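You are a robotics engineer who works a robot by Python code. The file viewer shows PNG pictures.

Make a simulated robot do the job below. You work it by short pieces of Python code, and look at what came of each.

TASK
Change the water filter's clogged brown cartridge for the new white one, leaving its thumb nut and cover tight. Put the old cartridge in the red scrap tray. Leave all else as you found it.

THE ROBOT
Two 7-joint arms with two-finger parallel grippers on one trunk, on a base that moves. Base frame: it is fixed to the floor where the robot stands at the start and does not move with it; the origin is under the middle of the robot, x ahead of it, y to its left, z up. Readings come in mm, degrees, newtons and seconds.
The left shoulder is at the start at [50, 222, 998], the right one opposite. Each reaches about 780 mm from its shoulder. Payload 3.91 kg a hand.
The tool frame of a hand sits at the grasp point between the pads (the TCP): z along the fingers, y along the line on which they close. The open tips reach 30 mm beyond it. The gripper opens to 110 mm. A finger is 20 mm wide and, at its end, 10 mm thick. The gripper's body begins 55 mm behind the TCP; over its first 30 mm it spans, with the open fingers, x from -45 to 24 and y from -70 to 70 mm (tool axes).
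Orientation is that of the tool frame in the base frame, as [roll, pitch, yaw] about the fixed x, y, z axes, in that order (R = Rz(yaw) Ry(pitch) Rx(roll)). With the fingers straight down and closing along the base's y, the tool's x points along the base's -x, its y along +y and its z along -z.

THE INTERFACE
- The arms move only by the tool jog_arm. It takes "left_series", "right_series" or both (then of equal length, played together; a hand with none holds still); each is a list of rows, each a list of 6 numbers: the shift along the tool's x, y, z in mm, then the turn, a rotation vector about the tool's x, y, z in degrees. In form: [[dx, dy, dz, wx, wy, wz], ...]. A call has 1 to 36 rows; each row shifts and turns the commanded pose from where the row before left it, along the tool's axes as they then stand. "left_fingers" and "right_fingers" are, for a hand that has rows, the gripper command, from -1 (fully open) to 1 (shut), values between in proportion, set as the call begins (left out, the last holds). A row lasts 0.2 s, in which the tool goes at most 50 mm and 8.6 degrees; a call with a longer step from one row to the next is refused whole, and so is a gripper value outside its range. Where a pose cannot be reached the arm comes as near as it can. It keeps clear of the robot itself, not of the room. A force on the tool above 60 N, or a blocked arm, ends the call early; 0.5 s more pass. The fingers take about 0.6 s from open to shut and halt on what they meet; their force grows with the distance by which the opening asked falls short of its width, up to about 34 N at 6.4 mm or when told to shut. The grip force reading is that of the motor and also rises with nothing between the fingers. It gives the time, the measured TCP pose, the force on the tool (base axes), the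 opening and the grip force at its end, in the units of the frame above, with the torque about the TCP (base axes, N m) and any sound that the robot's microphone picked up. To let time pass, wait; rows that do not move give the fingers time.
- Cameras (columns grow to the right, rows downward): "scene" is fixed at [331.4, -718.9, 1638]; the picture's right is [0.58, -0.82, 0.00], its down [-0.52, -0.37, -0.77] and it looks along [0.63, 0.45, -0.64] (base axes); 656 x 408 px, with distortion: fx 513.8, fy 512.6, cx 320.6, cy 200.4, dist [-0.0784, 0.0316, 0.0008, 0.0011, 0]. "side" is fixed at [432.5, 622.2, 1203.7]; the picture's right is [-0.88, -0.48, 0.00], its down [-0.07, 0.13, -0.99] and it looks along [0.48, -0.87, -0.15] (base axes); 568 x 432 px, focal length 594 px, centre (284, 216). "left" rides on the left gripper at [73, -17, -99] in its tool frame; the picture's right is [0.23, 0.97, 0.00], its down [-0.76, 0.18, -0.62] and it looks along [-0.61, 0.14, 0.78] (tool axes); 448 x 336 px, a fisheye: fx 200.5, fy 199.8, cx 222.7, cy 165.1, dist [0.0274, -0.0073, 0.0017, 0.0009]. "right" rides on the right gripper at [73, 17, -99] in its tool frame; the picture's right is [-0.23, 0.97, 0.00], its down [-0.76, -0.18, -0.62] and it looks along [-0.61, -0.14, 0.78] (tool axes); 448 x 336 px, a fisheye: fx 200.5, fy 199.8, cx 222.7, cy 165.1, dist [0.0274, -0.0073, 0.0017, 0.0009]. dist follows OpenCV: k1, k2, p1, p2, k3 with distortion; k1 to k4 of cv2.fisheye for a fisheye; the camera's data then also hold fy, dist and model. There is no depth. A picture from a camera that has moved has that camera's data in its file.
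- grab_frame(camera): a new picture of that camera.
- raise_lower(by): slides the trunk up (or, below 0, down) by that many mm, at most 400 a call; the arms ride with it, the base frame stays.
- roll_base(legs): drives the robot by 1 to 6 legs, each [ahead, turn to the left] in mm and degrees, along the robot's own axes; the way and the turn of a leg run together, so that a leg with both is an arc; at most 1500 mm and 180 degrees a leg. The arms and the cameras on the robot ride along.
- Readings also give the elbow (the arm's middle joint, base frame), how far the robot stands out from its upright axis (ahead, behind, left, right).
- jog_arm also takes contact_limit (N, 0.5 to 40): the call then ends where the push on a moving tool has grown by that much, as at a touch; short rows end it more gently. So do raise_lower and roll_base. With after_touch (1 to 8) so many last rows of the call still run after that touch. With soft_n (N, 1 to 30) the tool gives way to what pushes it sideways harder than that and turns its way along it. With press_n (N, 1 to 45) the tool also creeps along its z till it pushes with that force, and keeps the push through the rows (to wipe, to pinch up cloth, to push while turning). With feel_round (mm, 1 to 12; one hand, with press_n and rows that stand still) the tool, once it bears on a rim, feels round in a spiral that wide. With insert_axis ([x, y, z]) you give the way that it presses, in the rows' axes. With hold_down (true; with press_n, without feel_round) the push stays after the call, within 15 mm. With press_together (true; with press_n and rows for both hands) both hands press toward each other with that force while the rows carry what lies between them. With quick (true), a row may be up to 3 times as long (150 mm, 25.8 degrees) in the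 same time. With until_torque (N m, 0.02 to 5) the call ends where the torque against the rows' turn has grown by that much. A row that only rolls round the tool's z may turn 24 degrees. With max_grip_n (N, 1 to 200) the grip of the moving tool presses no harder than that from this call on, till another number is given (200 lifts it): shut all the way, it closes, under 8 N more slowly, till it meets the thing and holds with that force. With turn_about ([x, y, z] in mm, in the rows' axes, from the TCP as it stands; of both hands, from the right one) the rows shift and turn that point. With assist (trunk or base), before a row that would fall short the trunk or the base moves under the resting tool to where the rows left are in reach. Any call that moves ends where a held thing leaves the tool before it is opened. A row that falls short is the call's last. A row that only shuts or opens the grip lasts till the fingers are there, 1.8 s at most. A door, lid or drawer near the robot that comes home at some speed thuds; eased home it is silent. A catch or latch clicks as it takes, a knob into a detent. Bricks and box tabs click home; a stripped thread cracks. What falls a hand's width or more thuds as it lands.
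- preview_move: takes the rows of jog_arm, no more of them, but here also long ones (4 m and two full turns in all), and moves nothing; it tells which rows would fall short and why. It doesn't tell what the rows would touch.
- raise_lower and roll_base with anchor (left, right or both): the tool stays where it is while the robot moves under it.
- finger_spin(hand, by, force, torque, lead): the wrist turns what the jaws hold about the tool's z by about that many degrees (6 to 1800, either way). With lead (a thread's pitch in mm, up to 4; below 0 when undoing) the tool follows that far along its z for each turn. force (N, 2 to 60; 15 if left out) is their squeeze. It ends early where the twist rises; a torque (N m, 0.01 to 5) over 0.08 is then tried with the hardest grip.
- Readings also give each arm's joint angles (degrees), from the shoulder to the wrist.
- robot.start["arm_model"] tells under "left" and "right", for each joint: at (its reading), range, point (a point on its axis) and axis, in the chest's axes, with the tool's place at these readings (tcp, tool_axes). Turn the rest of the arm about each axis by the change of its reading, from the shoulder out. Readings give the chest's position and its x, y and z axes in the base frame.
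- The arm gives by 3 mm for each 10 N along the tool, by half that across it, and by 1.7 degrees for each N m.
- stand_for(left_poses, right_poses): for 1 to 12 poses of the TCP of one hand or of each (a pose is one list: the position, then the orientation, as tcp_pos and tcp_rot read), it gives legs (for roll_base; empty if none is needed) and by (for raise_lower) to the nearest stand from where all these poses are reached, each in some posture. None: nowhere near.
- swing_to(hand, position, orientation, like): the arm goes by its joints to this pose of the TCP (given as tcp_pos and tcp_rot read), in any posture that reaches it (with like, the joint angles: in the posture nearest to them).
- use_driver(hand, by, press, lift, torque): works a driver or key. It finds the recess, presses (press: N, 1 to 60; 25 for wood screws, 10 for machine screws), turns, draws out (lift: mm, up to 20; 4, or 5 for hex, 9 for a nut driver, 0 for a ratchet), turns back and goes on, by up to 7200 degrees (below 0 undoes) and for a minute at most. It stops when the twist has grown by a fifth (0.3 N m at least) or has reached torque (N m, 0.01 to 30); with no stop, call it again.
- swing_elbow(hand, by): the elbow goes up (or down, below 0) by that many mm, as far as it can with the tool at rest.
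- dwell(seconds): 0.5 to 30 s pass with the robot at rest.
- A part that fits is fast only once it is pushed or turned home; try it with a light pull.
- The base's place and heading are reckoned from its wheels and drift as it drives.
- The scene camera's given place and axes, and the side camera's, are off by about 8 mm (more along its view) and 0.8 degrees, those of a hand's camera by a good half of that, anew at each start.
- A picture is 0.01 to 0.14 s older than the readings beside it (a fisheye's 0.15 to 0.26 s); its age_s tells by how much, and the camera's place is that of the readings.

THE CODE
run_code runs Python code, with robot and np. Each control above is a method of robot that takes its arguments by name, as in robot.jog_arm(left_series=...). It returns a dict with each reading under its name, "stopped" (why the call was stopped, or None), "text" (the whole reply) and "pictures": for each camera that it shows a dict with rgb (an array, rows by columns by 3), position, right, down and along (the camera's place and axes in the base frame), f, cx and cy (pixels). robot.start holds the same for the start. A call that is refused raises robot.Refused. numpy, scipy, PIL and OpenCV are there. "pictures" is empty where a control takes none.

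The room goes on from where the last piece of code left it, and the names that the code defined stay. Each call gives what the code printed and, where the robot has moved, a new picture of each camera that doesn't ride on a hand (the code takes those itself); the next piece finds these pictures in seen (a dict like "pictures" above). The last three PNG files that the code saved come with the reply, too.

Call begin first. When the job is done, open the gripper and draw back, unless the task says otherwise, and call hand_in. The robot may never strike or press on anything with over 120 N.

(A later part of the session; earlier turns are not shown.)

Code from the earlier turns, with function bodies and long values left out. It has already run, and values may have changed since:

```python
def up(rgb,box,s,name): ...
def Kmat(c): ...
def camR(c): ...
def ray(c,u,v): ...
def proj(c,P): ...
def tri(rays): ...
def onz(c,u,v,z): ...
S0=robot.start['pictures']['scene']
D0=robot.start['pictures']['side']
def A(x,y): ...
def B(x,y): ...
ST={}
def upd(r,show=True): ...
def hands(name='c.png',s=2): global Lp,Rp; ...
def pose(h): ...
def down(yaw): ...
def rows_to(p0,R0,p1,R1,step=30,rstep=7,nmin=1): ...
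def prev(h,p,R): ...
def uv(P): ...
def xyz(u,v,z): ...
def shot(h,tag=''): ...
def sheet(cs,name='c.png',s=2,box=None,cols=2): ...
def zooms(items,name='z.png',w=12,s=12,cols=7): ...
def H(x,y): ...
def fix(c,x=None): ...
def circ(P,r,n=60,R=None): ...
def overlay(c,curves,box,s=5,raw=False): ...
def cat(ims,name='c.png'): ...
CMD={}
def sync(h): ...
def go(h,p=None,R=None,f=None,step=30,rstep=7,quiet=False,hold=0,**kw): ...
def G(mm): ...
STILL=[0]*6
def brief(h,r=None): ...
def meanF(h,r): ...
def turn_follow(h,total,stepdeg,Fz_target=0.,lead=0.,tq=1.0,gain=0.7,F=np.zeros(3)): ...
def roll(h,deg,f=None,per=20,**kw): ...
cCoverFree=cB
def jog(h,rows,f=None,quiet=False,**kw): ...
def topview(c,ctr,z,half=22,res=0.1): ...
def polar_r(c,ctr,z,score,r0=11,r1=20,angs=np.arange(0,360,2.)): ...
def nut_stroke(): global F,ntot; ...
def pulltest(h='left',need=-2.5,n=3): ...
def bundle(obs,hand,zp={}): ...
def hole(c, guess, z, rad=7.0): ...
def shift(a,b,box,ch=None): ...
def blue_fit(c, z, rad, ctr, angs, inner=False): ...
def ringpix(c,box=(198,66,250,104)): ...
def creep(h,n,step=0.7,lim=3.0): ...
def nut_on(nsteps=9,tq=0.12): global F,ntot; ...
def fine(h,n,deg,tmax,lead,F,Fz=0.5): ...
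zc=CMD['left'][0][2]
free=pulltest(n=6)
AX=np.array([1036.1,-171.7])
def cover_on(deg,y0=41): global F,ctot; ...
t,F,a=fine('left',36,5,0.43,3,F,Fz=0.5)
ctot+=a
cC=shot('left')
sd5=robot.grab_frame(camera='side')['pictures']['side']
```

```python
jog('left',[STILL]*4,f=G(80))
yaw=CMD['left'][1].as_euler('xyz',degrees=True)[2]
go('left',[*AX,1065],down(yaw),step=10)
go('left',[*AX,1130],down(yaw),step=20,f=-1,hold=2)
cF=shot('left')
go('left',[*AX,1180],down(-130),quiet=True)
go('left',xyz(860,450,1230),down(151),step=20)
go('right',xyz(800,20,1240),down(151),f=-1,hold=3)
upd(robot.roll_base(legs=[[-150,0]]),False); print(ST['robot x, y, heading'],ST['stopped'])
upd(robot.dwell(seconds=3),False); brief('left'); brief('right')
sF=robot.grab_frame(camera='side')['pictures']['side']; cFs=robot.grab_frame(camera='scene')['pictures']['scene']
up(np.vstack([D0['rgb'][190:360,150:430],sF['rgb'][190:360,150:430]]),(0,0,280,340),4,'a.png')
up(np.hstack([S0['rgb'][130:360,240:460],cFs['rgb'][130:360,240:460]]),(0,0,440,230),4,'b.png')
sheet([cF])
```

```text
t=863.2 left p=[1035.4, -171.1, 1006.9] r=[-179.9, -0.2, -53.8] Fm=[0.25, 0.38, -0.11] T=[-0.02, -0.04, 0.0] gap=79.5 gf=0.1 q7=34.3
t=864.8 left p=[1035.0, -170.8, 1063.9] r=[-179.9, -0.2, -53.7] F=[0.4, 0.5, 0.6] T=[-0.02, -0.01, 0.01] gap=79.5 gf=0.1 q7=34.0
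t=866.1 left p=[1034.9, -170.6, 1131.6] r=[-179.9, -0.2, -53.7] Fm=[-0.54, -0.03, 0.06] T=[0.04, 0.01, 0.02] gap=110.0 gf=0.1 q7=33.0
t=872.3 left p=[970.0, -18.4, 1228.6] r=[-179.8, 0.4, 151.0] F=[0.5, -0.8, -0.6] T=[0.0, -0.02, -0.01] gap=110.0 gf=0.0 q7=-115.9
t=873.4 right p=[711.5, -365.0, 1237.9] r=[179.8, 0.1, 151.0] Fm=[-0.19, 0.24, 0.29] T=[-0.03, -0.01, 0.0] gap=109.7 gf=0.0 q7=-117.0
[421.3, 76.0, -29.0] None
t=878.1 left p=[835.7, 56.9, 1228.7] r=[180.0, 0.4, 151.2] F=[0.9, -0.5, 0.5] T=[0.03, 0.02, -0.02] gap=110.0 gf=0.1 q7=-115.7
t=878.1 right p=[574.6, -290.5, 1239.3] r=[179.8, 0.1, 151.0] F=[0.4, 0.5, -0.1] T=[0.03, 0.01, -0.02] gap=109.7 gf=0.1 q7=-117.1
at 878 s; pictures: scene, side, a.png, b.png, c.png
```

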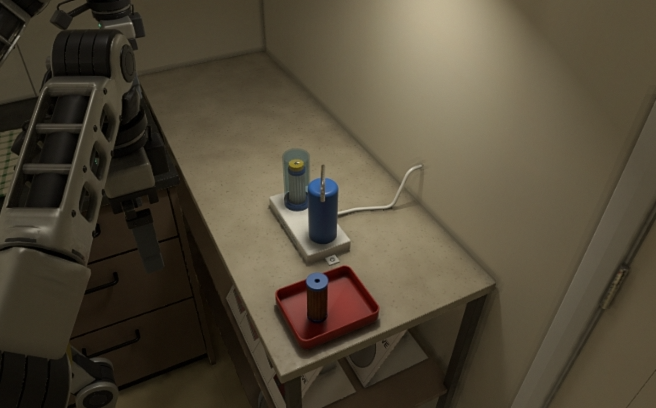

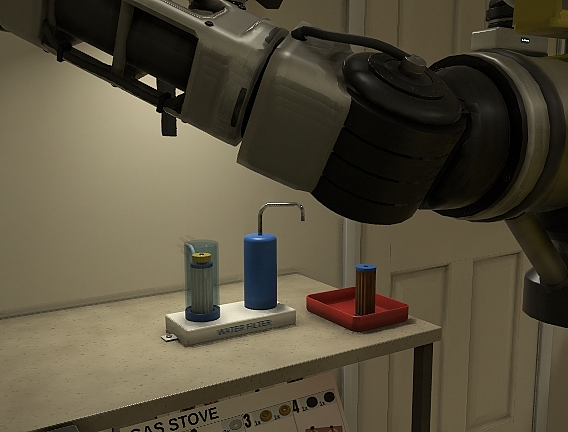

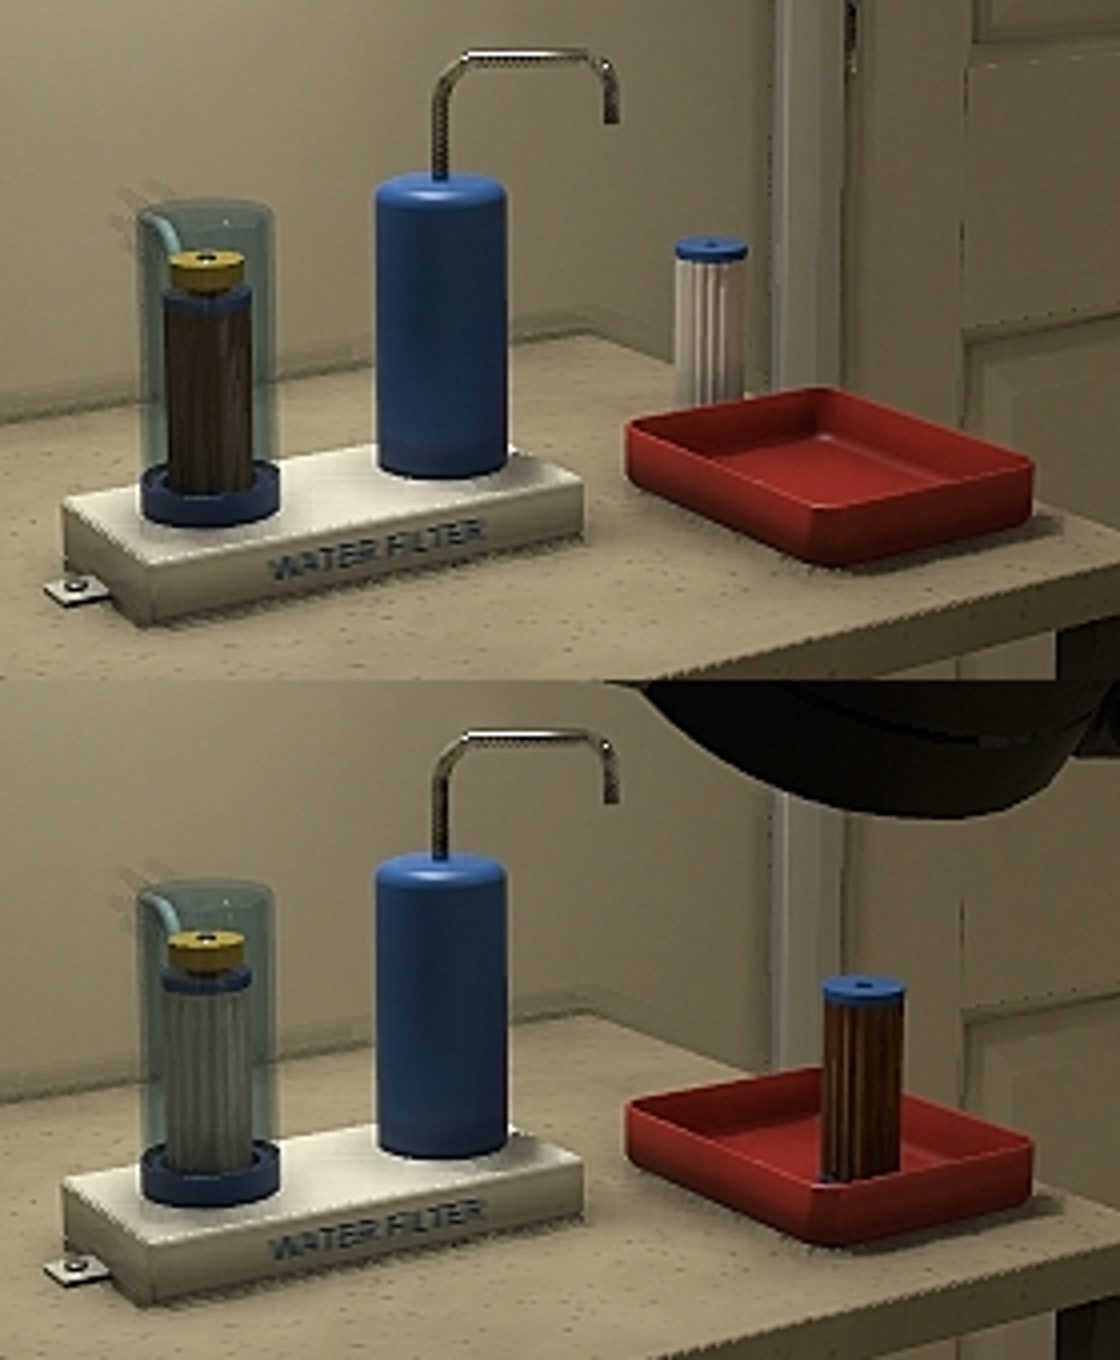

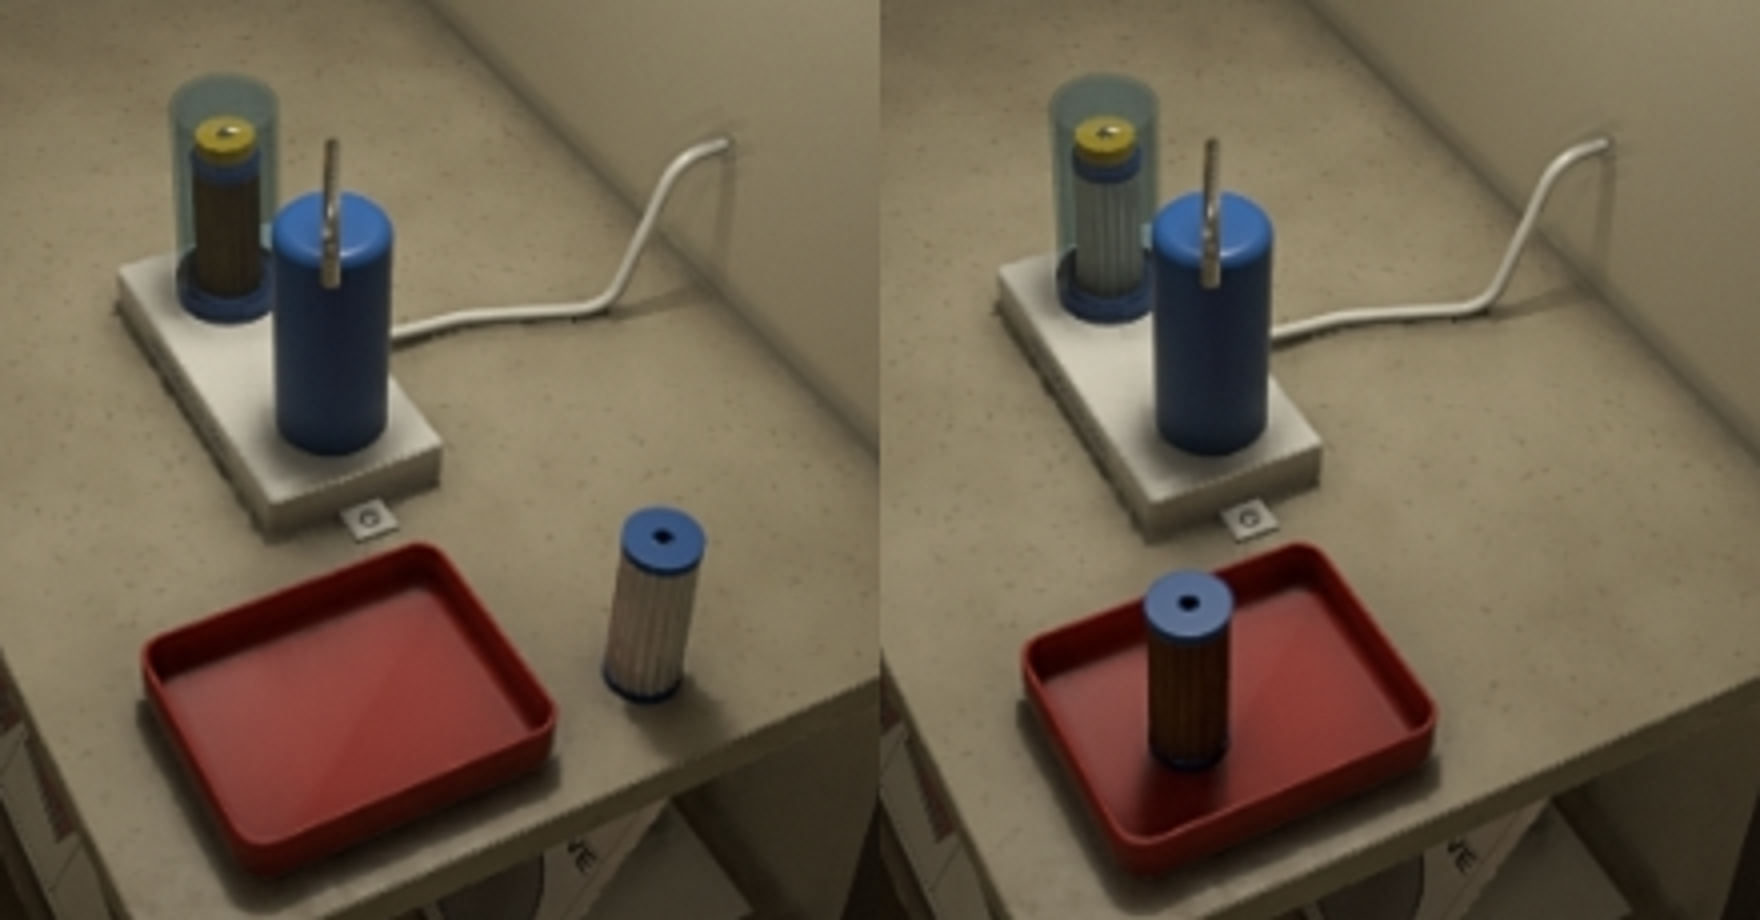

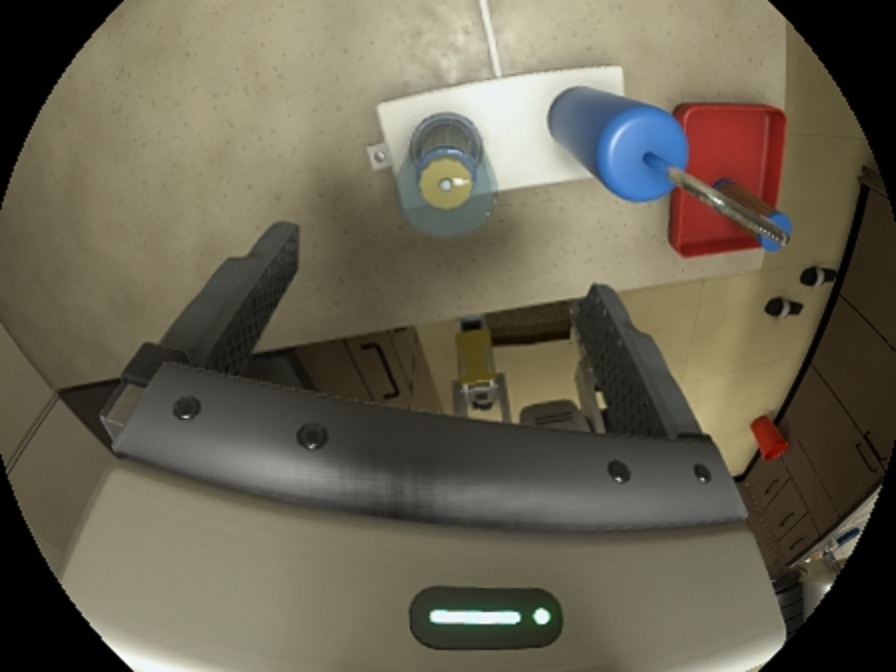

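Request:
hand_in()

```text
Handed in.
```

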